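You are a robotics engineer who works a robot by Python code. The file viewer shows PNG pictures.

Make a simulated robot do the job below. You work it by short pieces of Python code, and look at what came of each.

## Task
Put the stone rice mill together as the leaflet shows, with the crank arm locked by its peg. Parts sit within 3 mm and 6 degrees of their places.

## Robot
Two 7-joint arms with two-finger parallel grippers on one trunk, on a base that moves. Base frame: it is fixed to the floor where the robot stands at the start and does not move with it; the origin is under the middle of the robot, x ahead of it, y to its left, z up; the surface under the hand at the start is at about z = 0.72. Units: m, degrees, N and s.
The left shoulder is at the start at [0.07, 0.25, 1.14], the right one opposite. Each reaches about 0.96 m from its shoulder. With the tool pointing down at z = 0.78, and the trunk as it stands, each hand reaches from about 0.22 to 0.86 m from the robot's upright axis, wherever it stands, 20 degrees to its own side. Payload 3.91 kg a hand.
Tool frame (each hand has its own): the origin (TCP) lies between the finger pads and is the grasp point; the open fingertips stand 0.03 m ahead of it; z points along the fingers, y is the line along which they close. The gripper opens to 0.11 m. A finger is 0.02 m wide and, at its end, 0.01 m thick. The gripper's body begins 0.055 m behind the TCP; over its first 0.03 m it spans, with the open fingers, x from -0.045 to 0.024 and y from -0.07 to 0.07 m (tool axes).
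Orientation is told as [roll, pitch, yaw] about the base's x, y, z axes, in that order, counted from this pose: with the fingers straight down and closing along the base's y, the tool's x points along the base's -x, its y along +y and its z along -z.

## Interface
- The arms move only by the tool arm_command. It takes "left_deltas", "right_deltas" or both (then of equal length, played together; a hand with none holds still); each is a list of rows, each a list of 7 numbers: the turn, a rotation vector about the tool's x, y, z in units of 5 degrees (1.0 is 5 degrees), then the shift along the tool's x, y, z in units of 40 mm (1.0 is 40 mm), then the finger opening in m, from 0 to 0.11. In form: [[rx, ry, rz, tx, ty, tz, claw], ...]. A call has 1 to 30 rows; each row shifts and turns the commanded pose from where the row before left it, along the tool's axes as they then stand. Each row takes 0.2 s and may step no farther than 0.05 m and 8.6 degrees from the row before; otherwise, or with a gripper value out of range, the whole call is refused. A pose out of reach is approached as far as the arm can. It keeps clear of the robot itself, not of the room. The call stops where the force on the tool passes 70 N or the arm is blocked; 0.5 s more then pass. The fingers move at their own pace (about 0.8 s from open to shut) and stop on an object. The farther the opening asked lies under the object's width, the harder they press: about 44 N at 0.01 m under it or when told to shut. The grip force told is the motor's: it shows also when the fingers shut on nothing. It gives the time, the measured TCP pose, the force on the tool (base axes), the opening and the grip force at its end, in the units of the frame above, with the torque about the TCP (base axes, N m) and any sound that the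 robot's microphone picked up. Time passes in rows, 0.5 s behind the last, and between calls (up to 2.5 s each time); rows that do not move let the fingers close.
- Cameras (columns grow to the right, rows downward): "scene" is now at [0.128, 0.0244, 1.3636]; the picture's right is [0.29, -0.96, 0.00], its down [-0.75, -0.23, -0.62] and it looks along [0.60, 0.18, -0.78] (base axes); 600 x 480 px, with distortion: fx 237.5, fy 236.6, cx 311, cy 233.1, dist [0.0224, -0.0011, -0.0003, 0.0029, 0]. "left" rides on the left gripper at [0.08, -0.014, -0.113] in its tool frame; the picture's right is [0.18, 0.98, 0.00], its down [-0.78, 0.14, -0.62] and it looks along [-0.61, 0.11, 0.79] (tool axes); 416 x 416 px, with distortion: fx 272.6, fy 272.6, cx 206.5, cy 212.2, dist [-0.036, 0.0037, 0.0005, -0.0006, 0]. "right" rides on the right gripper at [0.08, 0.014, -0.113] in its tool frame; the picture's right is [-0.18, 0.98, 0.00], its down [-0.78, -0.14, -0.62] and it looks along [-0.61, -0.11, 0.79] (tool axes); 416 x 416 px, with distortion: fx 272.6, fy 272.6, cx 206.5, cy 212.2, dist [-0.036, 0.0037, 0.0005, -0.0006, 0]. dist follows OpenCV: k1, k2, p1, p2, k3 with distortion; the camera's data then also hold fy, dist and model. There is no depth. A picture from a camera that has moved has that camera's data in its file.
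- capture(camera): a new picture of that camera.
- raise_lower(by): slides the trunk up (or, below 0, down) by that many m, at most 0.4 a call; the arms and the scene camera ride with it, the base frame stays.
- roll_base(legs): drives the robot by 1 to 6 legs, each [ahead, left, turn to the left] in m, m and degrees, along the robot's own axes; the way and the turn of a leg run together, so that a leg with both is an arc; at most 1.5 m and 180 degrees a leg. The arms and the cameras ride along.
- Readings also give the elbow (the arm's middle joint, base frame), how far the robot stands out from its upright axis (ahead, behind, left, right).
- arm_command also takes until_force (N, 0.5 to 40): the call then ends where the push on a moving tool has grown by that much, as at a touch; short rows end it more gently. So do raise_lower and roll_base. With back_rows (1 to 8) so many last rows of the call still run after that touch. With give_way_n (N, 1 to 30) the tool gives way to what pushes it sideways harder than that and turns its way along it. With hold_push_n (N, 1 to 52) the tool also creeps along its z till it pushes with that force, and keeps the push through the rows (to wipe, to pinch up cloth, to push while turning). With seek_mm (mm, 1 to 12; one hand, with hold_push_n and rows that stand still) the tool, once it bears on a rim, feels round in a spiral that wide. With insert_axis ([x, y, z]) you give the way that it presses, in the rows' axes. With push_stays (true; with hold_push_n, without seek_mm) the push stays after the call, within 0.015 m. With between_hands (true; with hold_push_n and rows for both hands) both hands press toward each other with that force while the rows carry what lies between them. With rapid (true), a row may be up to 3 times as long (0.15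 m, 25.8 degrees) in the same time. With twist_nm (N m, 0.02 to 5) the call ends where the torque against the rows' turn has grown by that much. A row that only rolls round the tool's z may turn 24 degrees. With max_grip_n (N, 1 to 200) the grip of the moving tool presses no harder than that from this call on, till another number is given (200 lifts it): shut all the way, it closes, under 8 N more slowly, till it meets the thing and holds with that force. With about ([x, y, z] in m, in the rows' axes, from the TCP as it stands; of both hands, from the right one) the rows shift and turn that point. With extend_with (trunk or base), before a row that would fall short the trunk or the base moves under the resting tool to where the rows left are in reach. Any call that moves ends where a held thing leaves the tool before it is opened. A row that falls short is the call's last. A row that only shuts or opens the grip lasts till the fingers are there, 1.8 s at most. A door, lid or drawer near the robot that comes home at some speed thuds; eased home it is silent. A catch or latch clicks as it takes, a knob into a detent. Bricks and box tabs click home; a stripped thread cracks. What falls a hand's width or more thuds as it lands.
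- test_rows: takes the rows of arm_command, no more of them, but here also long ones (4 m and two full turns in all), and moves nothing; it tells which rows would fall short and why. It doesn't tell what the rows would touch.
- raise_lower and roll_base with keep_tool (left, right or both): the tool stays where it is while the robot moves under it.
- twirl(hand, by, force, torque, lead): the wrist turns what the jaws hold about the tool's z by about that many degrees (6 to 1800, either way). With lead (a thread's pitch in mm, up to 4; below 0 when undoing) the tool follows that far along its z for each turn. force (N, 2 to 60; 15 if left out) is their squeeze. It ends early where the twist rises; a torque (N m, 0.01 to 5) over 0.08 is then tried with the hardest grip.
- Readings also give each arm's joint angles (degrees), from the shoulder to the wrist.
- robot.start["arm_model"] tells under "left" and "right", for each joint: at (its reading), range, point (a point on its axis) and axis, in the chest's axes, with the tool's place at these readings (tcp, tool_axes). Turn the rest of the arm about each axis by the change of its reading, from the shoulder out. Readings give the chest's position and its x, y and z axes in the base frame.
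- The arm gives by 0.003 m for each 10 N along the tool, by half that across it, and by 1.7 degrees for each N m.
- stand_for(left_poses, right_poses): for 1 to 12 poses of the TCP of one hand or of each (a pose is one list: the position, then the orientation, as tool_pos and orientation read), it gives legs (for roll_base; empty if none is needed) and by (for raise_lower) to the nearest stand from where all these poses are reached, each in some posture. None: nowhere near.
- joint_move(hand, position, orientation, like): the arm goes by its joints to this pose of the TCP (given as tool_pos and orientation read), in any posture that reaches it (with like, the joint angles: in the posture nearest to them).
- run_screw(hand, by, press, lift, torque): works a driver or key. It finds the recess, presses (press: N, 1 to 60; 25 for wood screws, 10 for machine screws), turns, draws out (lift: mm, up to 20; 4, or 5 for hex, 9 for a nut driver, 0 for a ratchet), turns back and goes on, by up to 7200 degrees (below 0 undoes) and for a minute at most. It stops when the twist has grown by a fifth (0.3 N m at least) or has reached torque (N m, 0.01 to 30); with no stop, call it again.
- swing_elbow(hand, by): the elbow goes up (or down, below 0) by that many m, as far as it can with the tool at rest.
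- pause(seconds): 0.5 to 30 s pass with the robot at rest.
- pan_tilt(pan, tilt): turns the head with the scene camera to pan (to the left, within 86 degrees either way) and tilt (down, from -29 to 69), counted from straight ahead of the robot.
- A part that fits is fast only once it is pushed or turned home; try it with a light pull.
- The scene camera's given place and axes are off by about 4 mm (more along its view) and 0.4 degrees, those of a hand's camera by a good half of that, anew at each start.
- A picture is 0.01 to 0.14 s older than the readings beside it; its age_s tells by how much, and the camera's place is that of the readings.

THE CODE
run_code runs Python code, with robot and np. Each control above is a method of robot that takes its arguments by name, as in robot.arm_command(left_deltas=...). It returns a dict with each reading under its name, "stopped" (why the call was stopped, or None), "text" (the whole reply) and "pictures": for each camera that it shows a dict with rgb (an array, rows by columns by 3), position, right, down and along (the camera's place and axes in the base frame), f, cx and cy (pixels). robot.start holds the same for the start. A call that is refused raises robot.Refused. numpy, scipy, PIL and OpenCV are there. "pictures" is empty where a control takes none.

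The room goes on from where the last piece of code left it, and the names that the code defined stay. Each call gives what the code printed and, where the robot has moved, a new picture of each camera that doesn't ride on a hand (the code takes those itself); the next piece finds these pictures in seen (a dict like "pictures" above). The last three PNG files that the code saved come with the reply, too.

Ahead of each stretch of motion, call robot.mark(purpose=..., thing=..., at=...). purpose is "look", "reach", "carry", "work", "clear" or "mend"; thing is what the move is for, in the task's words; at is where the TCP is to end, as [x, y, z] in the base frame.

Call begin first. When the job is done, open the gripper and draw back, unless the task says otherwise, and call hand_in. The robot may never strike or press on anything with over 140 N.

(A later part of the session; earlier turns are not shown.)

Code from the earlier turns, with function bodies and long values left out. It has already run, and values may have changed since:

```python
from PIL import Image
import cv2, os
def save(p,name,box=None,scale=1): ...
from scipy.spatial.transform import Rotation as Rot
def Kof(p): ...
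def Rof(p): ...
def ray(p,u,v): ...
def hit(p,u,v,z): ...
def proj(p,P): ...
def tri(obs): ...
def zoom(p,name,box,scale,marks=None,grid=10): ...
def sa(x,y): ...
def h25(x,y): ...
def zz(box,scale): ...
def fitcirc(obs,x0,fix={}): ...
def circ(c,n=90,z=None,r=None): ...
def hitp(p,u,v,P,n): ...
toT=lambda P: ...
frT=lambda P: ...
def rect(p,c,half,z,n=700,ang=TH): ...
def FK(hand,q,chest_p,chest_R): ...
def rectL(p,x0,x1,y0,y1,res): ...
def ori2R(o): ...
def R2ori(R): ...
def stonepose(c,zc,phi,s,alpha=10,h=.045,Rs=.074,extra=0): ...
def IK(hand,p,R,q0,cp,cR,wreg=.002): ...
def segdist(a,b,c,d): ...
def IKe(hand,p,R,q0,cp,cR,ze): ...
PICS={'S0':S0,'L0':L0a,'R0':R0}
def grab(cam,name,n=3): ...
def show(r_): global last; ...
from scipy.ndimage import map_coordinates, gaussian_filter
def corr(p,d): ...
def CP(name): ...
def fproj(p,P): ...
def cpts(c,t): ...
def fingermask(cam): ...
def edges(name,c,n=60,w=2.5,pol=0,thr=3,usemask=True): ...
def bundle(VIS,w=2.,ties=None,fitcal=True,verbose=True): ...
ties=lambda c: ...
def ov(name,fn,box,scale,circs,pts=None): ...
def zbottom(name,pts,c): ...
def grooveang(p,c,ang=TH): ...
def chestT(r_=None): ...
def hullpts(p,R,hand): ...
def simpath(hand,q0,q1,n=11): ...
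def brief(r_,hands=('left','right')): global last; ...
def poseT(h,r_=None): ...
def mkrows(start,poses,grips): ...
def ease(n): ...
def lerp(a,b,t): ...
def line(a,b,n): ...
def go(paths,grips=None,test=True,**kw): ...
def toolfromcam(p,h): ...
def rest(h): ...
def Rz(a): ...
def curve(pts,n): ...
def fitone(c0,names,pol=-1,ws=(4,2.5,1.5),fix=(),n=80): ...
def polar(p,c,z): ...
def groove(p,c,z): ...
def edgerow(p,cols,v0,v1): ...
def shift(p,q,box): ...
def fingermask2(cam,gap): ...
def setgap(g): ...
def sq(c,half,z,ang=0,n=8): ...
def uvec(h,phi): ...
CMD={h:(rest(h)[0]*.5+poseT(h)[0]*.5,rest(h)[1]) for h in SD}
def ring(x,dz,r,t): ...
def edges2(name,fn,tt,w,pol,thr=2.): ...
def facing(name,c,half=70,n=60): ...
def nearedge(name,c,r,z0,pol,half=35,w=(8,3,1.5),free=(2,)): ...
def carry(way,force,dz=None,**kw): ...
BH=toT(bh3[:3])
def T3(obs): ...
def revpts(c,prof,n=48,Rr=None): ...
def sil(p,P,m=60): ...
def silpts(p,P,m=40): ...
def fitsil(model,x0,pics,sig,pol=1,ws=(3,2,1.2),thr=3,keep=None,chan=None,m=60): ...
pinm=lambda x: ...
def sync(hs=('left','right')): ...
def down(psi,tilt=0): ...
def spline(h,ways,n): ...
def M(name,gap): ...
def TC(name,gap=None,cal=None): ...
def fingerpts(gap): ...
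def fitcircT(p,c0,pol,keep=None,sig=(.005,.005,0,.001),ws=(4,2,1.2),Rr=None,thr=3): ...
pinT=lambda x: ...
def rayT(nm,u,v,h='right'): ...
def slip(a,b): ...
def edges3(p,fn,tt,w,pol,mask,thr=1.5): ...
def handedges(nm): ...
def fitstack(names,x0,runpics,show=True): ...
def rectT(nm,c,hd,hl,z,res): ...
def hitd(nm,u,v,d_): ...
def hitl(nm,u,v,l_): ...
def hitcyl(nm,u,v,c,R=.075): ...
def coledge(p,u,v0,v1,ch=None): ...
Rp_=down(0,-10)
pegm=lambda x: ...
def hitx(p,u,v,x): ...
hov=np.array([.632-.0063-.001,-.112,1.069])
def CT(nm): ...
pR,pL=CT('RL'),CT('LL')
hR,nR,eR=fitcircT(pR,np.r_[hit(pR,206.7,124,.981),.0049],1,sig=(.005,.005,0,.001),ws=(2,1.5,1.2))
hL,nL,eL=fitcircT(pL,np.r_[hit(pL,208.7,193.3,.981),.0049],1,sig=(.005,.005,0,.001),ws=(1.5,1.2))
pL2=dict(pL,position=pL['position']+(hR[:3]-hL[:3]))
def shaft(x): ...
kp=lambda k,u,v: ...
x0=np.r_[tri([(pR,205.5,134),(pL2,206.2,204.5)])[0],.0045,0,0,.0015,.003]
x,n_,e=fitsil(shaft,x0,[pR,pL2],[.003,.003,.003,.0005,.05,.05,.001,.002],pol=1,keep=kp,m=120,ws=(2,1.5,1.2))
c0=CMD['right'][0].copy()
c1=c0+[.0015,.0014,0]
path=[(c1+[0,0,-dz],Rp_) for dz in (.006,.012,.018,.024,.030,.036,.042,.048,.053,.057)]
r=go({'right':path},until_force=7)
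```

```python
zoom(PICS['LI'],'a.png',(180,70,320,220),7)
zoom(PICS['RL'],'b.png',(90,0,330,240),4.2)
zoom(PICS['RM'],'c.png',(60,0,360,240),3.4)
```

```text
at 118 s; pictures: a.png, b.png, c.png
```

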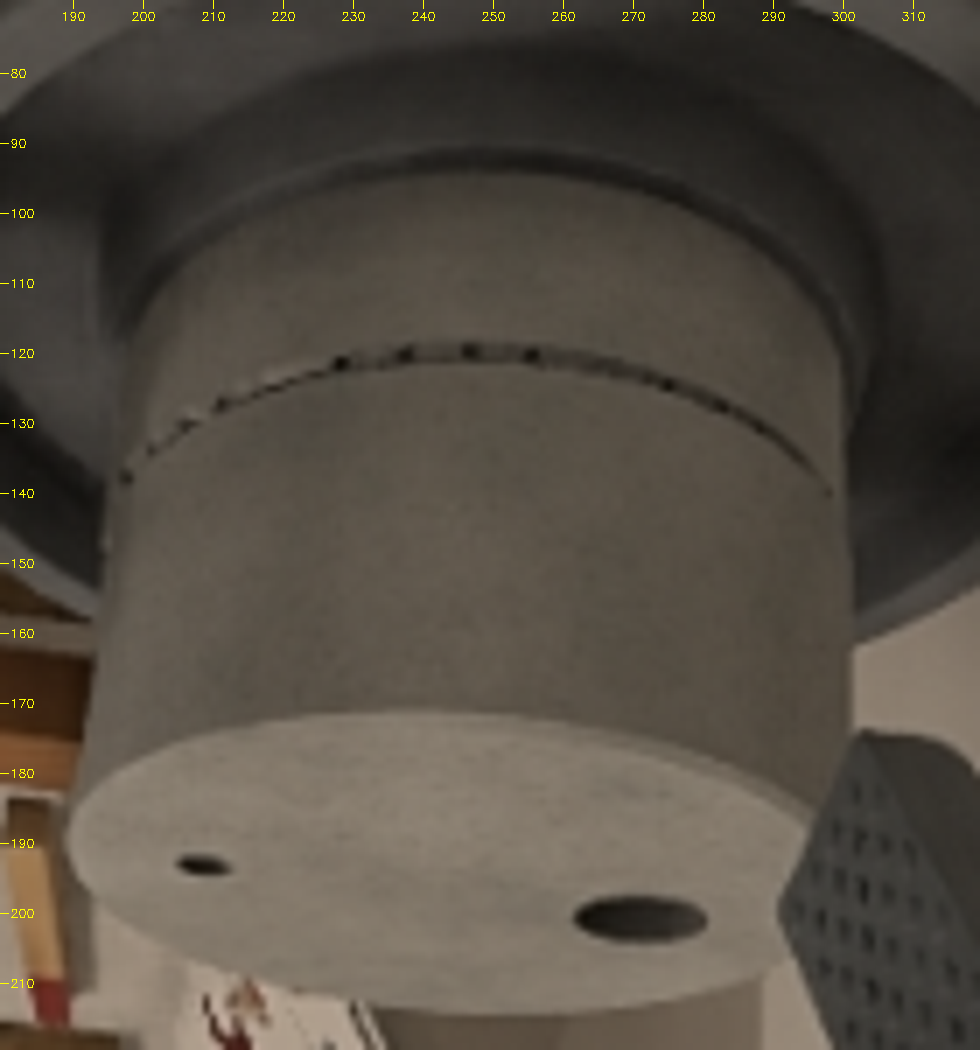

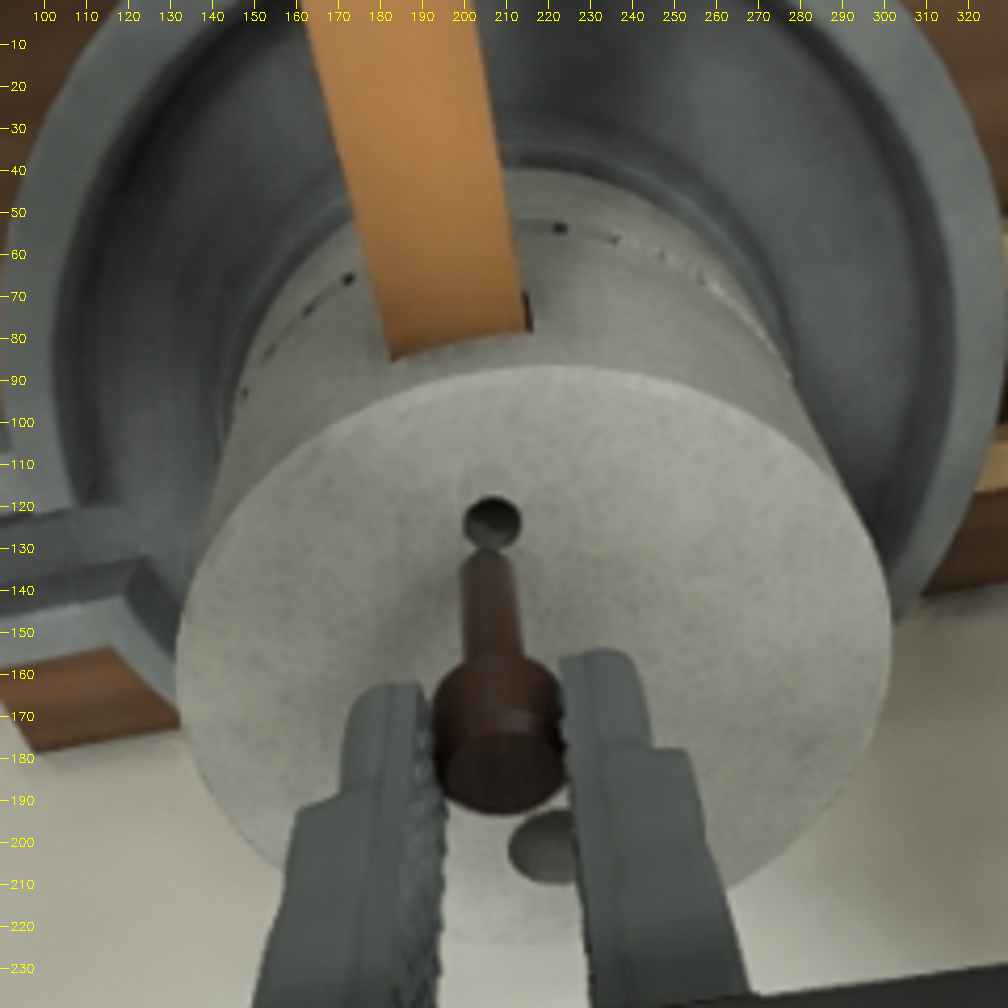

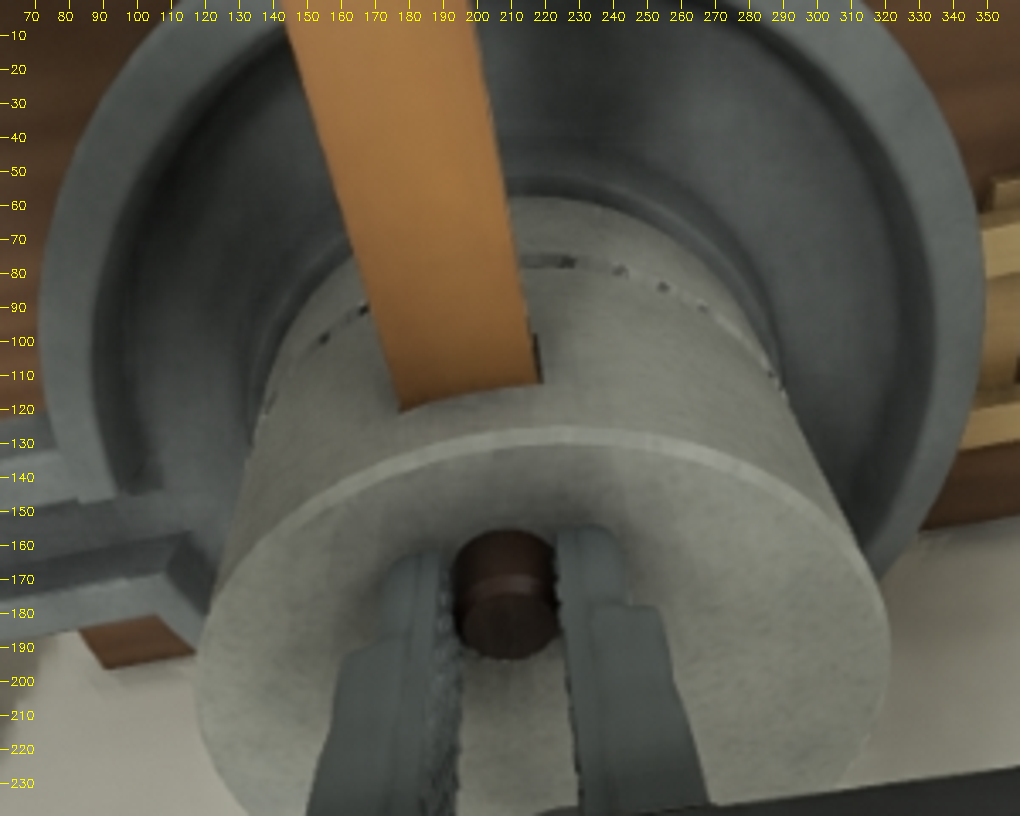

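```python
def prof_edges(p,c,z0,z1,Rr,side,n=14,w=4):
    "silhouette edge offset (mm, outward) along a vertical cylinder at heights z0..z1"
    g=gaussian_filter(p['rgb'].astype(float).mean(2),.5);o=np.array(p['position'])[:2]-c;D=np.linalg.norm(o);a=np.arctan2(o[1],o[0])+side*np.arccos(Rr/D)
    e=np.array([np.cos(a),np.sin(a)]);out=[]
    for z in np.linspace(z0,z1,n):
        s=np.arange(-w,w+.01,.05)*1e-3
        f=lambda ss:map_coordinates(g,fproj(p,np.c_[c[0]+e[0]*(Rr+ss),c[1]+e[1]*(Rr+ss),np.full(len(ss),z)])[:,::-1].T,order=1)
        d=np.abs(f(s+.0007)-f(s-.0007));out.append((z,s[d.argmax()]*1000,d.max()))
    return e,np.array(out)
for nm in ['LI','LM','RL','RM']:
    p=CT(nm)
    for side in(1,-1):
        e,o=prof_edges(p,np.array(BH[:2]),.876,.976,.075,side,n=21)
        print(nm,e.round(2),' '.join(f'{a:.1f}' for a in o[:,1]));print('      contrast',' '.join(f'{a:.0f}' for a in o[:,2]))
print(np.linspace(.876,.976,21).round(3))
```

```text
LI [-1.    0.05] -0.3 -0.8 0.0 -0.6 -4.0 -0.3 -0.9 -1.5 -0.7 -2.7 -3.3 4.0 -1.7 -3.7 -2.9 -3.5 -2.7 -3.3 -2.6 -4.0 -2.5
      contrast 4 5 3 3 10 11 21 20 21 20 13 13 3 20 36 39 40 23 14 12 34
LI [0.93 0.38] -0.5 -0.6 0.6 0.6 0.6 0.5 0.5 0.9 1.7 1.7 1.6 4.0 1.6 1.5 1.5 2.7 -0.8 -2.1 -4.0 1.4 -3.5
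      contrast 19 18 22 24 22 14 12 14 20 18 6 11 33 34 34 13 8 9 10 14 7
LM [-1.    0.05] -1.8 -0.9 -0.1 -0.6 -1.2 -0.4 -1.0 -1.6 -2.2 -2.8 -3.4 -2.6 -1.8 -3.8 -3.0 -3.6 -2.8 -3.4 -2.7 0.7 -2.6
      contrast 6 9 14 23 24 25 27 25 26 26 19 12 3 16 36 33 36 24 20 13 19
LM [0.93 0.38] -0.5 -0.5 0.6 -0.6 -0.6 0.5 0.5 0.6 1.7 1.7 1.7 1.8 1.6 1.6 1.6 2.8 -0.8 2.9 -4.0 1.5 -3.5
      contrast 19 17 22 21 19 11 10 13 15 16 4 9 28 28 29 12 9 9 8 13 7
RL [-0.55 -0.84] -0.3 -0.1 -3.1 -0.2 -0.1 -1.2 -1.3 -0.9 -0.5 -0.7 -0.8 -1.0 -0.7 -0.5 -4.0 -3.7 -2.9 -2.2 -1.2 -1.0 -0.9
      contrast 26 27 22 23 23 23 25 18 21 26 19 14 13 11 15 16 20 22 31 37 36
RL [-0.42  0.91] -1.7 -1.0 -1.0 -1.0 -0.8 -0.4 -0.6 -0.4 -0.6 -1.4 -1.4 -1.2 -1.4 -1.4 -1.2 -1.1 -1.1 -1.3 -1.4 -1.3 -1.3
      contrast 23 24 32 29 35 24 26 37 32 33 33 38 43 41 41 46 54 61 70 80 91
RM [-0.57 -0.82] -1.2 -1.4 -1.3 -1.4 -1.3 -1.6 -1.7 -2.3 -1.3 -1.5 -2.1 -2.1 -2.1 0.8 -1.6 -2.2 -1.8 -1.9 -2.1 -2.2 -2.1
      contrast 24 27 21 20 28 27 25 16 12 9 8 7 5 3 5 11 19 29 38 54 15
RM [-0.41  0.91] 0.3 0.4 0.6 0.5 0.4 -1.4 0.6 0.9 -0.0 -0.0 -0.2 -0.1 -0.1 0.1 0.0 0.1 0.1 0.2 0.1 -0.1 -0.3
      contrast 22 25 29 36 34 22 43 42 34 40 41 49 45 46 53 55 58 70 73 79 66
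[0.876 0.881 0.886 0.891 0.896 0.901 0.906 0.911 0.916 0.921 0.926 0.931 0.936 0.941 0.946 0.951 0.956 0.961 0.966 0.971 0.976]
at 118 s; pictures: none, as the robot has not moved
```

```python
for nm in ['LI','LM']:
    p=CT(nm);p['mask']=fingermask2('L',.11)
    # outer rim, inner rim
    for r0,z0 in[(.135,.87),(.12,.87)]:
        pass
zoom(PICS['LI'],'a.png',(150,20,360,170),5,np.vstack([fproj(CT('LI'),revpts(np.r_[BH[:2],z],[(0,r_)],72)) for z,r_ in[(.87,.135),(.87,.121),(.872,.075)]]))
zoom(PICS['RL'],'b.png',(80,0,340,160),4,np.vstack([fproj(CT('RL'),revpts(np.r_[BH[:2],z],[(0,r_)],72)) for z,r_ in[(.87,.135),(.87,.121),(.872,.075)]]))
```

```text
at 118 s; pictures: a.png, b.png
```

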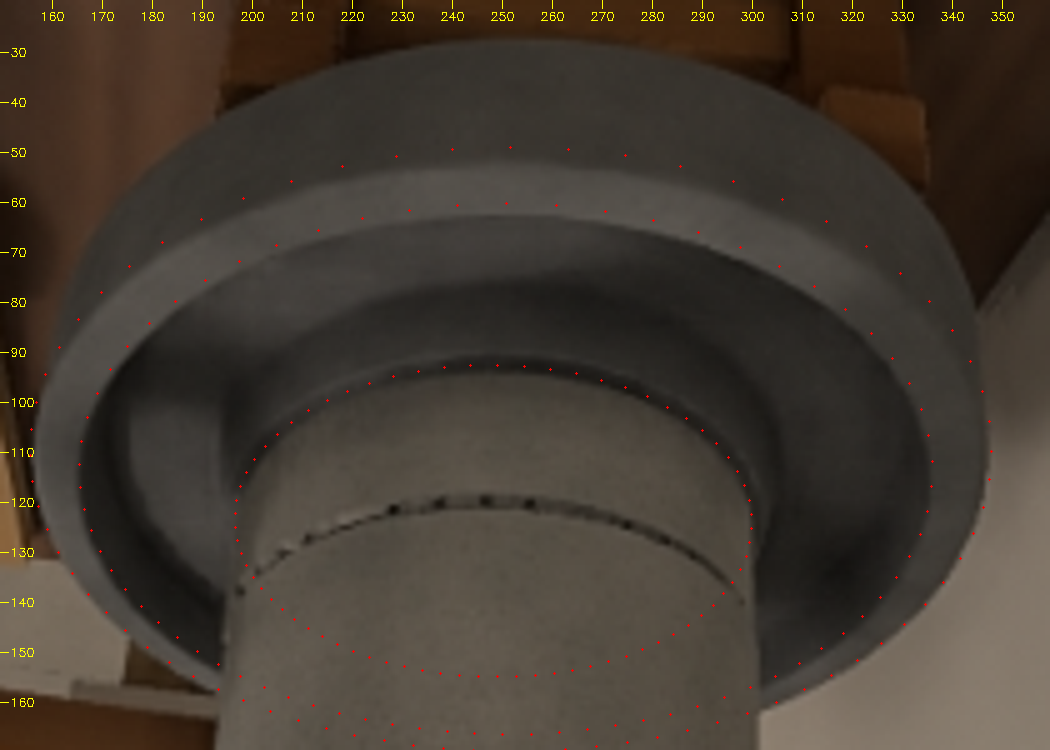

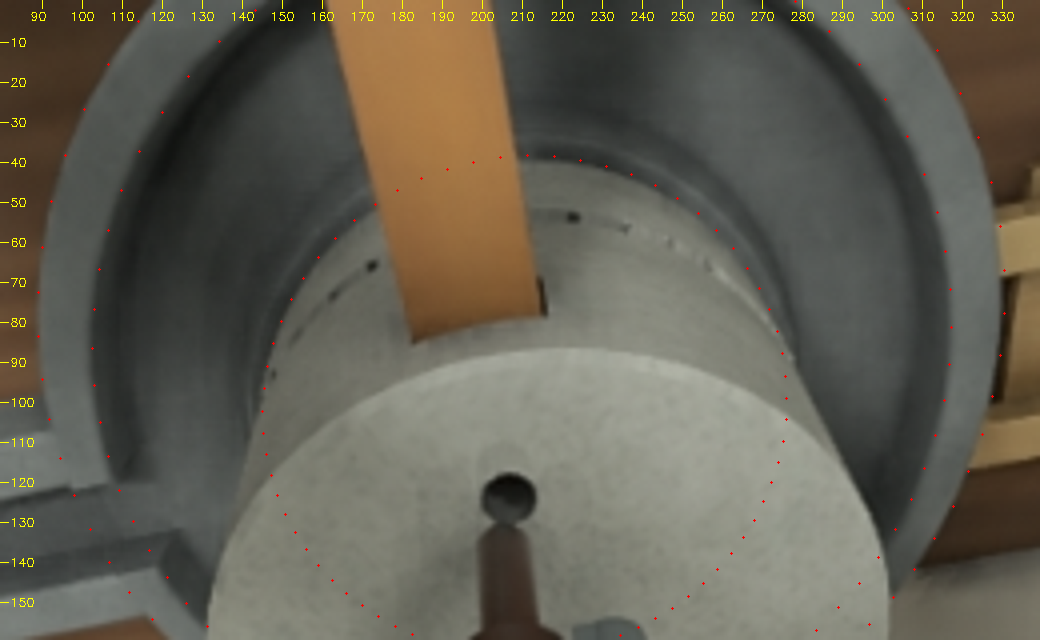

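```python
pL=CT('LI');pL['mask']=fingermask2('L',.11);pR=CT('RL');pR['mask']=fingermask2('R',.0185)
kL=lambda k,u,v:(v<145)
x,n_,e=fitsil(lambda x:revpts(np.array(x[:3]),[(0,x[3])],96),[*BH[:2],.873,.121],[pL],[.003,.003,.003,.003],pol=1,keep=kL,m=150,ws=(3,2,1.2),thr=2);print('inner rim L',x.round(4),n_,e,((x[:2]-BH[:2])*1000).round(1))
x,n_,e=fitsil(lambda x:revpts(np.array(x[:3]),[(0,x[3])],96),[*BH[:2],.873,.134],[pL],[.003,.003,.003,.003],pol=0,keep=kL,m=150,ws=(3,2,1.2),thr=2);print('outer rim L',x.round(4),n_,e,((x[:2]-BH[:2])*1000).round(1))
x,n_,e=fitsil(lambda x:revpts(np.array(x[:3]),[(0,x[3])],96),[*BH[:2],.873,.0745],[pL],[.003,.003,.003,.0003],pol=-1,keep=lambda k,u,v:v<120,m=150,ws=(2,1.2),thr=2);print('bed foot L',x.round(4),n_,e,((x[:2]-BH[:2])*1000).round(1))
kR=lambda k,u,v:(v<115)
x,n_,e=fitsil(lambda x:revpts(np.array(x[:3]),[(0,x[3])],96),[*BH[:2],.873,.121],[pR],[.003,.003,.003,.003],pol=1,keep=kR,m=150,ws=(3,2,1.2),thr=2);print('inner rim R',x.round(4),n_,e,((x[:2]-BH[:2])*1000).round(1))
x,n_,e=fitsil(lambda x:revpts(np.array(x[:3]),[(0,x[3])],96),[*BH[:2],.873,.0745],[pR],[.003,.003,.003,.0003],pol=-1,keep=lambda k,u,v:v<75 and not 160<u<212,m=150,ws=(2,1.2),thr=2);print('bed foot R',x.round(4),n_,e,((x[:2]-BH[:2])*1000).round(1))
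runm=lambda x:revpts(np.r_[x[0],x[1],0],[(.912,x[3]),(x[2]-.002,x[3]),(x[2],x[3]-.002)],96)
x,n_,e=fitsil(runm,[BH[0]+.002,BH[1],.981,.0745],[pL],[.003,.003,.002,.001],pol=0,keep=lambda k,u,v:v>145,m=150,ws=(2,1.2),thr=3);print('runner L',x.round(4),n_,e,((x[:2]-BH[:2])*1000).round(1))
x,n_,e=fitsil(runm,[BH[0]+.002,BH[1],.981,.0745],[pR],[.003,.003,.002,.001],pol=0,keep=lambda k,u,v:v>100,m=150,ws=(2,1.2),thr=3);print('runner R',x.round(4),n_,e,((x[:2]-BH[:2])*1000).round(1))
```

```text
inner rim L [ 0.6782 -0.1112  0.8728  0.1206] [98] 0.18613630202635434 [-0.3 -0. ]
outer rim L [ 0.6781 -0.1113  0.8729  0.1337] [96] 0.20562768438146126 [-0.4 -0.1]
bed foot L [ 0.6794 -0.1118  0.8733  0.0745] [69] 0.1274783971855631 [ 0.9 -0.7]
inner rim R [ 0.6778 -0.1117  0.8724  0.1204] [56] 0.10409499742738676 [-0.7 -0.6]
bed foot R [ 0.6789 -0.1116  0.8717  0.0744] [32] 0.13077412873292601 [ 0.4 -0.5]
runner L [ 0.6807 -0.1114  0.981   0.0746] [73] 0.18317224122348535 [ 2.3 -0.2]
runner R [ 0.6798 -0.1116  0.981   0.0747] [66] 0.16837501602378807 [ 1.3 -0.4]
at 118 s; pictures: none, as the robot has not moved
```

```python
for k,p in PICS.items():
    if 'read' in p and k[0]=='R':
        rd=p['read']
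        print(k,rd.get('time'),'L',toT(np.array(rd['left_ft_force'])).round(1),rd['left_finger_gap'],'R',toT(np.array(rd['right_ft_force'])).round(1),rd['right_finger_gap'],toT(np.array(rd['right_tool_pos'])).round(3))
```

```text
R0 0.0 L [-0.1  0.5  0.4] 0.1102 R [0.6 0.9 0.1] 0.11 [ 0.548 -0.183  1.096]
R1 2.2 L [-1.  -0.2 -0.2] 0.1102 R [-0.2  0.1 -0.2] 0.11 [ 0.549 -0.184  1.226]
R2 5.5 L [ 0.2 -0.4 -0.7] 0.1102 R [ 0.6 -0.4 -0.2] 0.11 [0.667 0.118 1.228]
R3 14.9 L [-0.3 -0.6  0.6] 0.1102 R [-0.  -0.8  0.1] 0.11 [0.687 0.28  1.06 ]
R4 17.0 L [-0.2  0.6 -0.8] 0.09 R [ 0.4  0.5 -0.4] 0.0897 [0.727 0.291 0.86 ]
R5 18.7 L [ 0.5  0.8 -0.4] 0.09 R [0.4 0.6 0.3] 0.0897 [0.728 0.294 0.789]
R6 20.3 L [ 3.6 33.7  0.2] 0.0929 R [-13.3 -34.    3.3] 0.0922 [0.729 0.302 0.788]
R7 21.7 L [ 8.4 34.1 -7.6] 0.0922 R [ -9.5 -33.3  -9.8] 0.0919 [0.732 0.305 0.822]
R8 24.6 L [ 0.   0.4 -0.3] 0.0897 R [ 1.  -0.3  0. ] 0.0899 [0.722 0.107 0.96 ]
R9 26.7 L [0.7 0.6 0.2] 0.1 R [-0.7 -0.4  0.4] 0.1 [0.718 0.115 0.851]
Ra 28.2 L [-2.4 52.2  7.5] 0.1019 R [ -5.4 -48.6   6.5] 0.1019 [0.719 0.122 0.853]
Rb 29.6 L [ 0.3 49.4 -8.5] 0.1021 R [ -1.2 -48.4  -9.2] 0.102 [0.721 0.122 0.865]
Rc 31.6 L [ 1.9 48.3 -8.5] 0.1021 R [ -1.5 -48.5  -8.5] 0.102 [0.721 0.122 0.866]
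Rd 33.3 L [ 0.2 42.1 -8.1] 0.1028 R [  0.1 -41.8  -8.8] 0.102 [0.718 0.074 0.928]
Re 36.8 L [ 2.4 15.5  6.9] 0.1017 R [-0.4 -8.   2.6] 0.1003 [ 0.692 -0.173  0.942]
Rf 37.9 L [-0.4  0.2 -0.9] 0.1002 R [ 0.  -0.3 -0.8] 0.0999 [ 0.694 -0.179  0.941]
Rg 41.2 L [-15.   36.7  -1.9] 0.1015 R [ 10.2 -45.2  18.5] 0.1024 [ 0.695 -0.176  0.929]
Rh 44.9 L [-3.7 28.7 -9.2] 0.1019 R [ -4.8 -29.9   0.8] 0.1026 [ 0.647 -0.167  0.927]
Ri 46.3 L [-1.3 24.4 -8.4] 0.1016 R [ -2.3 -24.5   3.1] 0.1024 [ 0.646 -0.166  0.92 ]
Rj 49.0 L [-0.4 -0.5 -0.4] 0.1098 R [ 0.2 -0.5  0.5] 0.11 [ 0.632 -0.186  0.995]
Rk 52.6 L [-0.2 -0.6 -0.2] 0.0995 R [ 0.6 -0.7 -0.9] 0.0398 [0.459 0.007 0.831]
Rl 54.7 L [-0.1  0.3  0.3] 0.0995 R [-0.5  0.   0.2] 0.0126 [0.457 0.007 0.78 ]
Rm 58.1 L [-0.6 -0.4 -0.6] 0.0995 R [ 0.1 -0.  -0.3] 0.0126 [ 0.678 -0.111  0.986]
Rn 60.5 L [ 0.9 -0.2  0.6] 0.0995 R [-1.1  0.7 -0.6] 0.0126 [ 0.678 -0.112  0.948]
Ro 61.7 L [-0.8  1.  -0.8] 0.0995 R [-1.4  0.8 17.2] 0.0126 [ 0.678 -0.112  0.948]
Rp 67.2 L [ 0.5 -0.4 -0.1] 0.0995 R [-0.5 -0.4  0.2] 0.1005 [0.745 0.067 0.87 ]
Rq 70.4 L [-12.1  49.7   9. ] 0.1013 R [ -2.7 -51.9   5.8] 0.1021 [0.745 0.078 0.803]
Rr 71.5 L [ -3.1  45.7 -14.4] 0.1019 R [  2.9 -46.2 -15.8] 0.1026 [0.747 0.079 0.822]
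Rs 73.5 L [ -3.   45.2 -16. ] 0.1019 R [  3.4 -45.3 -15.8] 0.1026 [0.747 0.08  0.822]
Rt 74.8 L [ -2.7  44.3 -15.1] 0.1019 R [  2.9 -44.6 -16.4] 0.1026 [0.747 0.079 0.881]
Ru 76.9 L [ -2.8  45.6 -14.1] 0.1019 R [  3.4 -46.4 -15.9] 0.1027 [0.748 0.079 1.005]
Rv 79.4 L [ -2.7  44.5 -14. ] 0.1019 R [  2.8 -44.8 -14.6] 0.1027 [ 0.679 -0.184  1.006]
Rw 81.2 L [ -2.7  47.9 -13.3] 0.102 R [  3.8 -48.  -15.8] 0.1027 [ 0.683 -0.175  0.995]
Rx 82.8 L [ -2.3  47.9 -15.9] 0.102 R [  2.6 -48.5 -14.5] 0.1027 [ 0.683 -0.175  0.983]
Ry 85.5 L [-25.   40.4 -11. ] 0.102 R [ 24.1 -37.  -19.4] 0.1032 [ 0.71  -0.169  0.976]
Rz 86.9 L [-19.4  36.2   5.8] 0.102 R [ 20.5 -37.4  -3.6] 0.1032 [ 0.71  -0.169  0.971]
RA 90.4 L [-1.   0.7 -0.6] 0.1101 R [ 0.5 -0.5  0.4] 0.0596 [ 0.532 -0.321  0.981]
RB 92.5 L [ 0.4 -0.3  0.1] 0.1101 R [-1.1  0.1 -1.1] 0.0517 [ 0.46  -0.334  0.814]
RC 94.5 L [ 0.1 -1.1  0.2] 0.1101 R [ 0.1 -0.1  0.4] 0.0236 [ 0.457 -0.329  0.775]
RD 99.7 L [ 0.9 -0.6 -0.5] 0.1101 R [0.9 0.2 0.1] 0.0236 [ 0.496 -0.115  0.98 ]
RE 101.3 L [-0.2  0.3  0.1] 0.1101 R [-0.5  0.  -0.4] 0.0236 [ 0.511 -0.112  0.976]
RF 104.1 L [-0.4  0.6  0.1] 0.1101 R [-11.6  -0.6   3.1] 0.0236 [ 0.558 -0.113  0.978]
RG 104.5 L [-0.3  0.8  0.1] 0.1101 R [-13.7  -0.6   3.9] 0.0236 [ 0.561 -0.114  0.978]
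RH 108.6 L [ 0.2 -1.  -0.2] 0.1101 R [ 0.7 -0.1  0.5] 0.0402 [ 0.451 -0.049  0.84 ]
RI 108.6 L [ 0.2 -1.  -0.2] 0.1101 R [ 0.7 -0.1  0.5] 0.0402 [ 0.451 -0.049  0.84 ]
RJ 110.7 L [0.1 0.1 0. ] 0.1101 R [-0.7  0.2  0. ] 0.0336 [ 0.452 -0.05   0.792]
RK 111.3 L [-1.  -0.  -0.2] 0.1101 R [0.1 0.4 0.4] 0.0185 [ 0.451 -0.05   0.792]
RL 115.4 L [ 1.1 -0.2  0. ] 0.1101 R [-0.3 -0.  -0.1] 0.0185 [ 0.625 -0.113  1.068]
RM 118.2 L [ 0.1 -0.   0.3] 0.1101 R [-1.6 -0.9  2.5] 0.0185 [ 0.628 -0.111  1.014]
at 118 s; pictures: none, as the robot has not moved
```

```python
c0=CMD['right'][0].copy();pm0=rest('right')[0]
robot.mark(purpose='work',thing='locking peg',at=list(frT(pm0-[0,0,.001])))
path=[(c0+[-.0006,-.0003,-dz],Rp_) for dz in (.002,.004,.006,.008)]
r=go({'right':path},until_force=13)
print('moved mm',((rest('right')[0]-pm0)*1000).round(2));print(r['text'][:200]); print([l for l in r['text'].split('\n') if 'sound' in l or 'hear' in l])
grab('right','RN');grab('left','LN')
zoom(PICS['RN'],'a.png',(140,80,280,220),7)
zoom(PICS['LN'],'b.png',(130,140,300,260),6)
```

```text
t 119.7 stopped: stopped in row 4 (right hand): the force on the tool changed by as much as was asked; the commanded pose now lies on the row's line, as far along as the tool got
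["right joints allow a turn about the tool's z of: [90.0, -250.0]", "stopped in row 4 (right hand): the force on the tool changed by as much as was asked; the commanded pose now lies on the row's line, as far along as the tool got"]
right pT [ 0.6276 -0.1111  1.0134] oriT [ 0.5 -9.7 -0.4] F_T [ 0.3 -1.3  1.8] M_T [-0.03 -0.    0.02] gap 0.0185 44.2
   q [34.2, 3.7, -47.8, 78.5, 20.4, -92.4, 45.5] elb [ 0.329 -0.371  1.158] leaflet clr 0.289 chest z 1.481
    right meas-cmd mm [ 2.  -0.2  9.4] rot [ 0.49  0.3  -0.31]
moved mm [ 0.04 -0.04 -0.24]
time: 119.7
left_tool_pos: [0.5723, 0.2631, 1.0701]
left_orientation: [0.0, -34.8, -79.4]
left_ft_force: [0.3, 0.1, 0.2]
left_moment: [-0.01, 0.0, -0.02]
left_finger_gap: 0.1101
left_finger_force: 0.1
[]
at 120 s; pictures: scene, a.png, b.png
```

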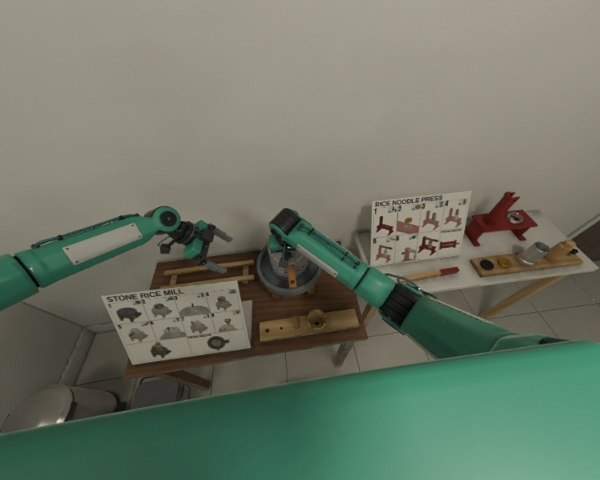

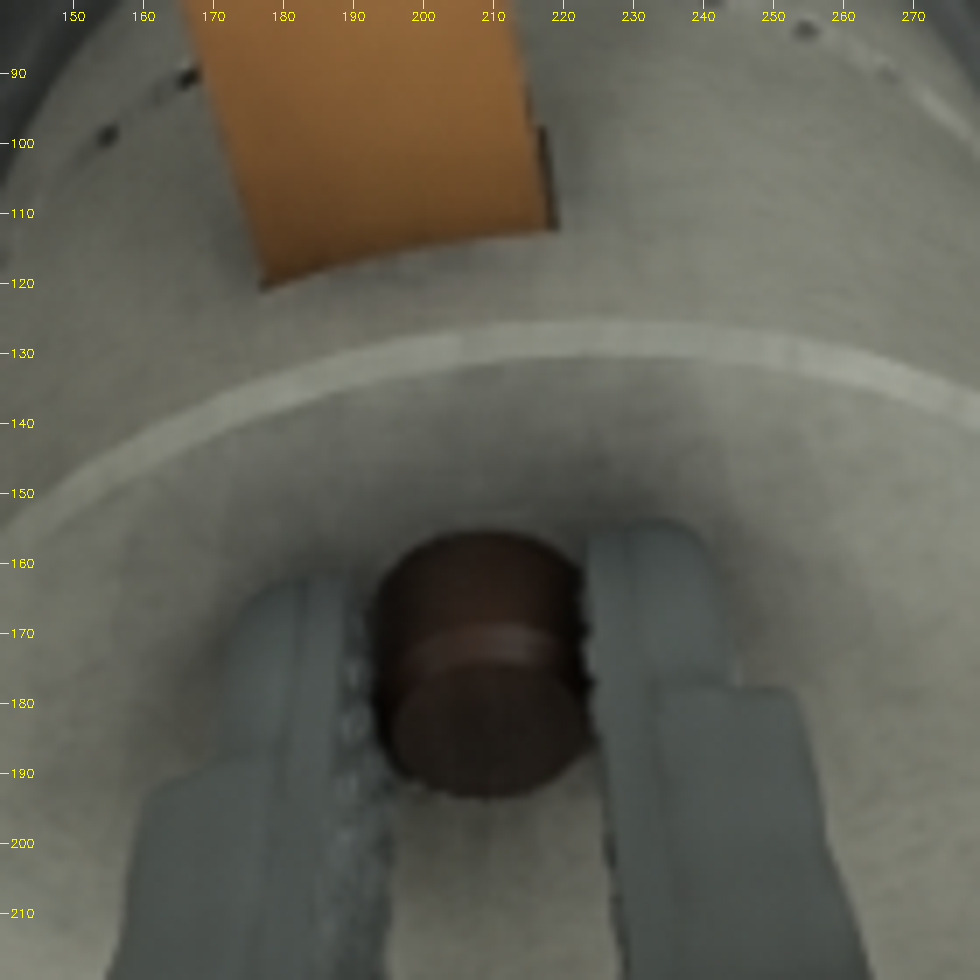

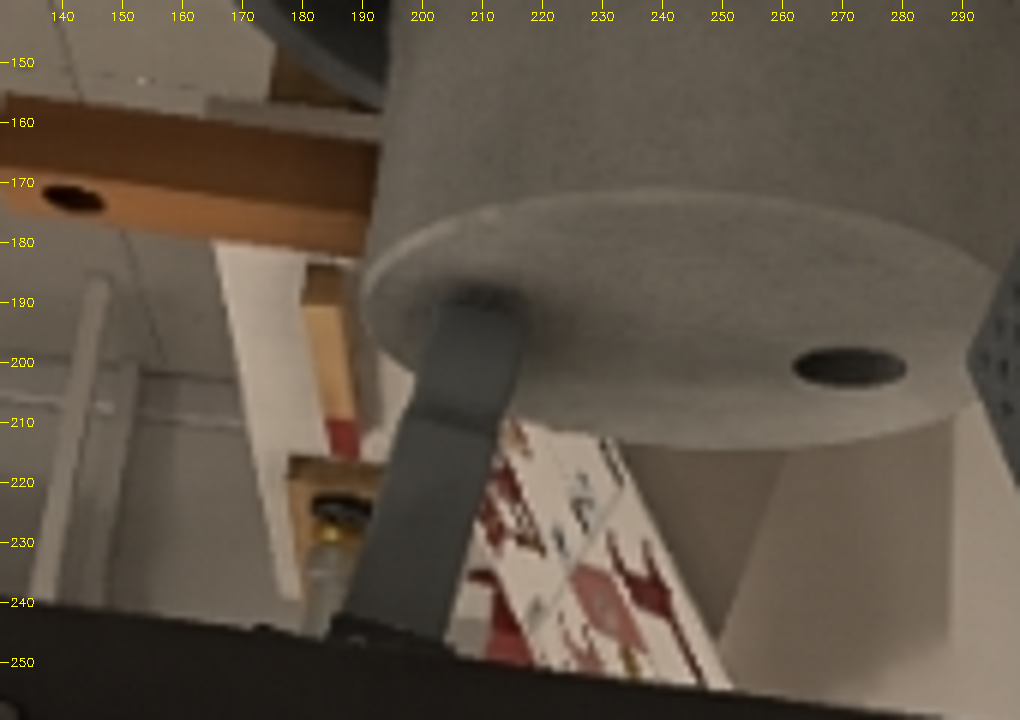

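```python
c0,Rc=CMD['right'][0].copy(),CMD['right'][1].copy();pm0=rest('right')[0]
robot.mark(purpose='mend',thing='runner stone',at=list(frT(pm0-[.0025,0,0])))
path=[(c0+[-dd,0,0],Rc) for dd in (.0015,.003,.0045,.006,.007)]
r=go({'right':path})
print('moved mm',((rest('right')[0]-pm0)*1000).round(2))
grab('left','LO');grab('right','RO')
def runoff(nm):
    pL=CT(nm);pL['mask']=fingermask2('L',.11)
    fx=fitcircT(pL,[.718,-.111,.981,.0125],1,sig=(.005,.005,0,.001),ws=(3,2,1.2))[0]
    return fx
print(runoff('LI').round(4),runoff('LN').round(4),runoff('LO').round(4))
zoom(PICS['LO'],'b.png',(130,100,310,260),5.5)
```

```text
t 120.7 stopped: None
["right joints allow a turn about the tool's z of: [80.0, -250.0]"]
right pT [ 0.6247 -0.1118  1.0123] oriT [  0.4 -10.4  -0.4] F_T [11.7  0.3  0.1] M_T [-0.02 -0.36  0.01] gap 0.0185 43.6
   q [33.6, 4.0, -48.0, 80.0, 19.7, -92.5, 46.1] elb [ 0.328 -0.374  1.156] leaflet clr 0.289 chest z 1.482
    right meas-cmd mm [ 4.1 -0.7 -1.1] rot [-0.1  -0.7  -0.02]
moved mm [-2.88 -0.52  1.28]
[ 0.7185 -0.1109  0.981   0.0128] [ 0.7183 -0.1111  0.981   0.0127] [ 0.7176 -0.108   0.981   0.0126]
at 121 s; pictures: scene, b.png
```

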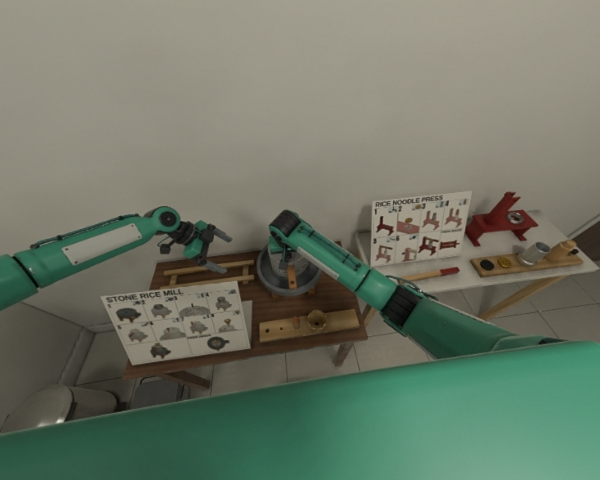

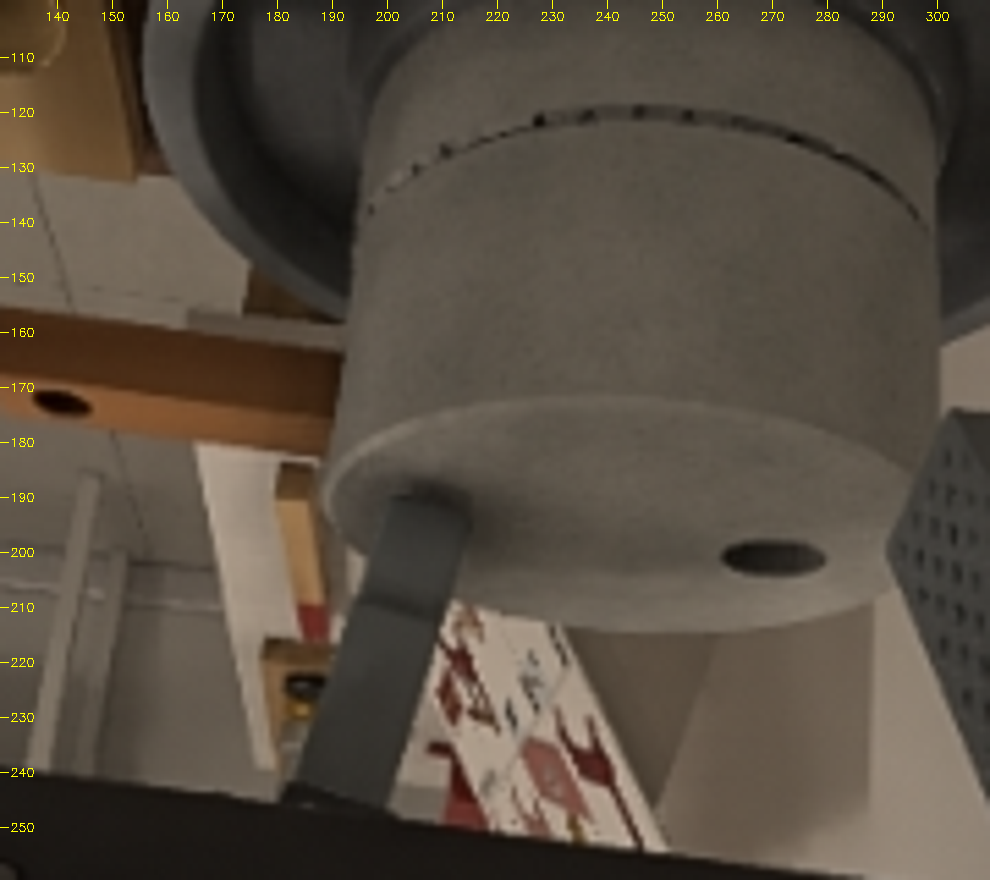

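```python
def offs(nm):
    pL=CT(nm);pL['mask']=fingermask2('L',.11)
    b=fitsil(lambda x:revpts(np.array(x[:3]),[(0,x[3])],96),[*BH[:2],.8728,.1206],[pL],[.003,.003,0,.0005],pol=1,keep=lambda k,u,v:v<145,m=150,ws=(3,2,1.2),thr=2)[0]
    f=fitsil(lambda x:revpts(np.array(x[:3]),[(0,x[3])],96),[*BH[:2],.8733,.0745],[pL],[.003,.003,0,.0003],pol=-1,keep=lambda k,u,v:v<120,m=150,ws=(2,1.2),thr=2)[0]
    x=fitsil(runm,[BH[0]+.001,BH[1],.981,.0746],[pL],[.003,.003,0,0],pol=0,keep=lambda k,u,v:v>145 and not(195<u<222 and v>195),m=150,ws=(2,1.2),thr=3)[0]
    print(nm,'base',((b[:2]-BH[:2])*1000).round(1),'bed-base',((f[:2]-b[:2])*1000).round(1),'runner-base',((x[:2]-b[:2])*1000).round(1))
for nm in['LI','LM','LN','LO']:offs(nm)
for box in [(255,190,285,212),(130,160,160,185),(225,50,275,70),(155,80,180,130)]:
    print(box,shift(PICS['LN'],PICS['LO'],box))
```

```text
LI base [-0.3 -0. ] bed-base [ 1.2 -0.6] runner-base [ 2.5 -0.3]
LM base [-0.3 -0. ] bed-base [ 1.1 -0.6] runner-base [ 2.5 -0.3]
LN base [-0.4 -0.1] bed-base [ 1.2 -0.5] runner-base [ 2.6 -0.5]
LO base [-0.3  1.9] bed-base [ 1.  -0.7] runner-base [2.  0.1]
(255, 190, 285, 212) (np.float64(-0.98), np.float64(0.2), 0.98)
(130, 160, 160, 185) (np.float64(-1.15), np.float64(0.1), 0.98)
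(225, 50, 275, 70) (np.float64(-1.41), np.float64(0.32), 0.92)
(155, 80, 180, 130) (np.float64(-0.75), np.float64(0.23), 0.96)
at 121 s; pictures: none, as the robot has not moved
```

```python
c0,Rc=CMD['right'][0].copy(),CMD['right'][1].copy();pm1=rest('right')[0]
robot.mark(purpose='mend',thing='runner stone',at=list(frT(pm1-[.002,0,0])))
path=[(c0+[-dd,0,0],Rc) for dd in (.001,.002,.0028)]
r=go({'right':path})
print('moved mm',((rest('right')[0]-pm1)*1000).round(2))
grab('left','LP');grab('right','RP');offs('LP')
zoom(PICS['LP'],'b.png',(130,100,310,260),5.5)
```

```text
t 121.6 stopped: None
["right joints allow a turn about the tool's z of: [80.0, -250.0]"]
right pT [ 0.6218 -0.111   1.0137] oriT [  0.4 -10.5  -0.4] F_T [14.  -0.4  0.6] M_T [-0.02 -0.41 -0.02] gap 0.0185 44.1
   q [33.2, 4.2, -48.1, 80.7, 19.5, -92.6, 46.3] elb [ 0.326 -0.375  1.154] leaflet clr 0.289 chest z 1.482
    right meas-cmd mm [4.  0.1 0.3] rot [-0.1  -0.8  -0.02]
moved mm [-2.18 -0.25 -1.12]
LP base [-0.4  1.9] bed-base [ 0.9 -0.6] runner-base [-0.1  1. ]
at 122 s; pictures: scene, b.png
```

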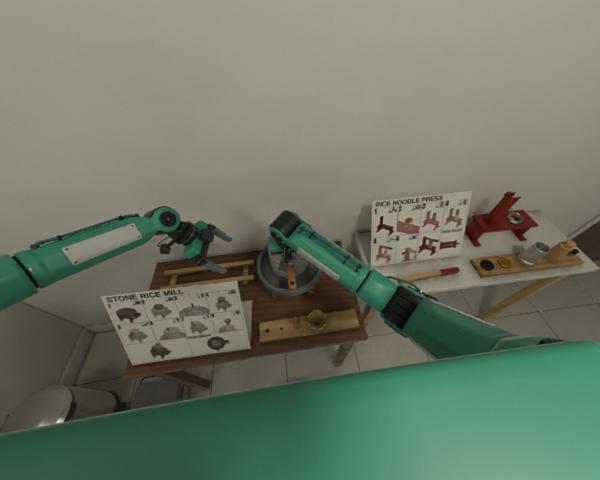

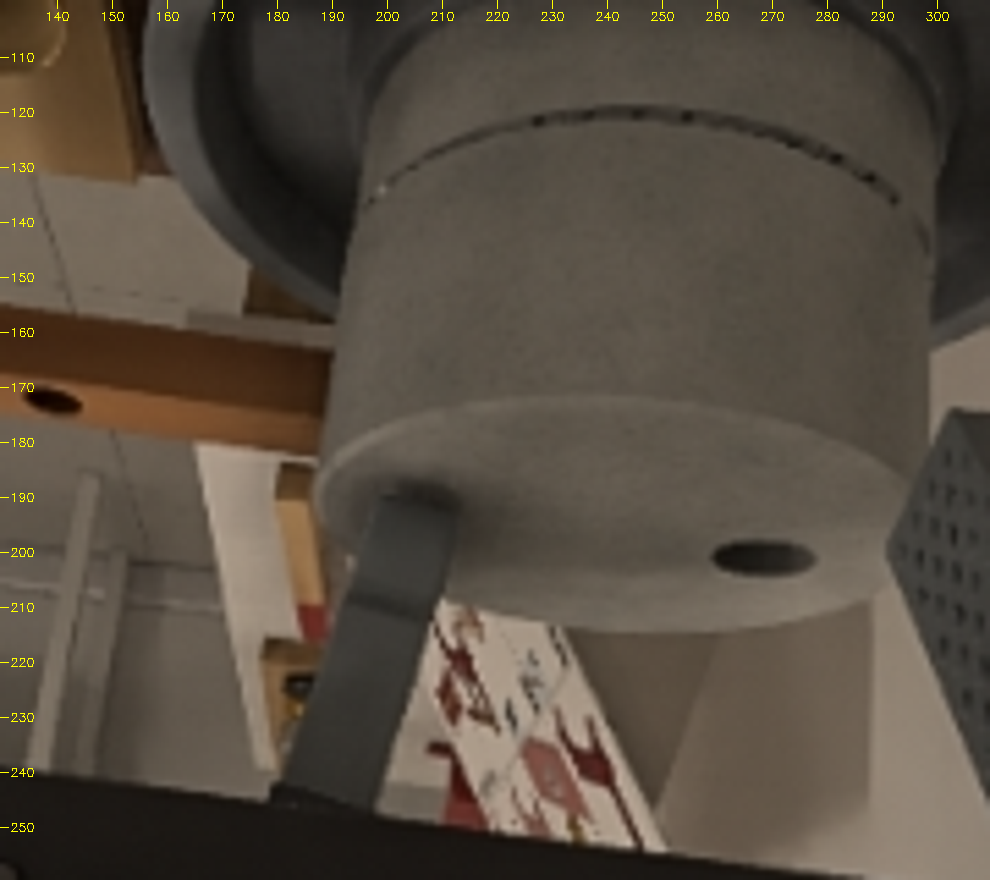

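```python
def sub(nm,c,hw,sc,up=0):
    p=CT(nm);uv=fproj(p,np.array([c]))[0];u,v=int(uv[0]),int(uv[1])
    box=(u-hw,v-hw,u+hw,v+hw);zoom(p,'t.png',box,sc);im=np.array(Image.open('t.png'));cv2.putText(im,nm,(10,im.shape[0]-10),0,.8,(0,255,255),2);return im
ims=[sub(n,[.456,-.11,.785],62,4) for n in['RI','RJ','Rk','Rl']]
Image.fromarray(np.vstack([np.hstack(ims[:2]),np.hstack(ims[2:])])).save('a.png')
for n in PICS:
    if n[0] in 'LR':
        p=CT(n);c=np.array([.457,-.19,.79]);q=c-p['position'];zc=q@p['along']
        uv=fproj(p,c[None])[0]
        if zc>0 and np.degrees(np.arccos(zc/np.linalg.norm(q)))<48 and 10<uv[0]<406 and 10<uv[1]<240: print(n,uv.round(),round(np.linalg.norm(q),3),(q/np.linalg.norm(q)).round(2))
```

```text
Lj [ 47. 214.] 0.479 [-0.58 -0.51 -0.63]
Lv [ 23. 154.] 0.437 [-0.46 -0.49 -0.75]
Rv [404.  66.] 0.405 [-0.54  0.19 -0.82]
Lw [ 19. 163.] 0.436 [-0.46 -0.51 -0.73]
Lx [ 16. 167.] 0.426 [-0.47 -0.52 -0.72]
LA [121. 100.] 0.556 [-0.29 -0.76 -0.59]
RA [268. 102.] 0.369 [-0.18  0.7  -0.69]
RB [227. 228.] 0.287 [ 0.03  0.96 -0.27]
LD [120. 100.] 0.557 [-0.29 -0.76 -0.59]
LE [121. 100.] 0.557 [-0.29 -0.76 -0.59]
LF [122. 101.] 0.558 [-0.29 -0.76 -0.59]
LG [121. 100.] 0.558 [-0.29 -0.76 -0.59]
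RH [ 20. 186.] 0.24 [ 0.44 -0.64 -0.63]
LH [121. 100.] 0.557 [-0.29 -0.76 -0.59]
RI [ 20. 186.] 0.24 [ 0.44 -0.64 -0.63]
LI [121. 100.] 0.557 [-0.29 -0.76 -0.59]
LL [121. 100.] 0.557 [-0.29 -0.76 -0.59]
LM [121. 100.] 0.557 [-0.29 -0.76 -0.59]
LN [121. 100.] 0.557 [-0.29 -0.76 -0.59]
LO [120. 101.] 0.557 [-0.29 -0.76 -0.58]
LP [120. 101.] 0.558 [-0.29 -0.76 -0.58]
at 122 s; pictures: t.png, a.png
```

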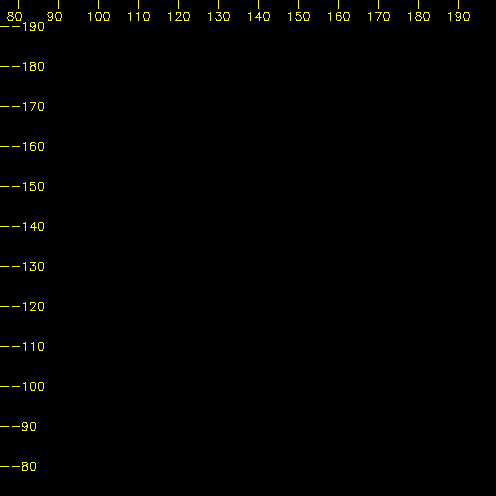

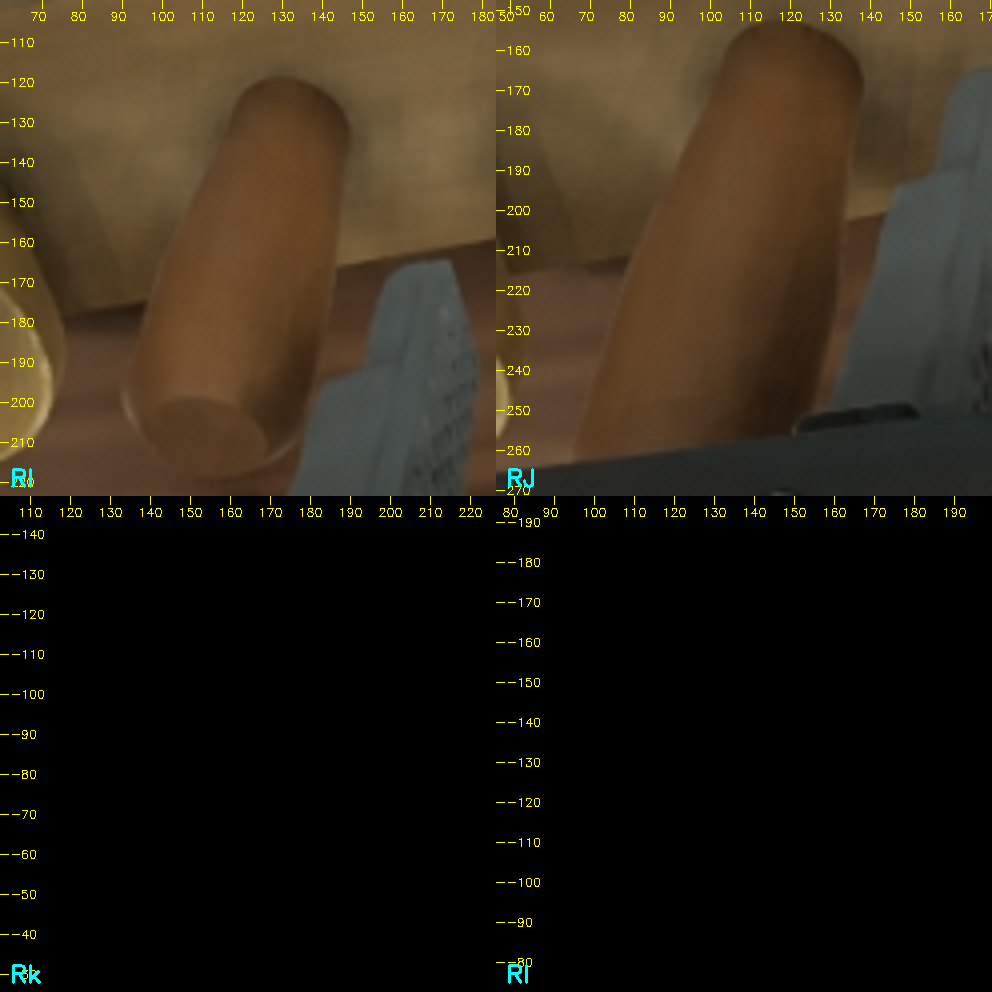

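```python
zoom(PICS['RB'],'a.png',(160,150,300,290),7)
zoom(PICS['RA'],'b.png',(220,60,330,170),9)
zoom(PICS['SL'],'c.png',(255,295,365,355),9)
```

```text
at 122 s; pictures: a.png, b.png, c.png
```

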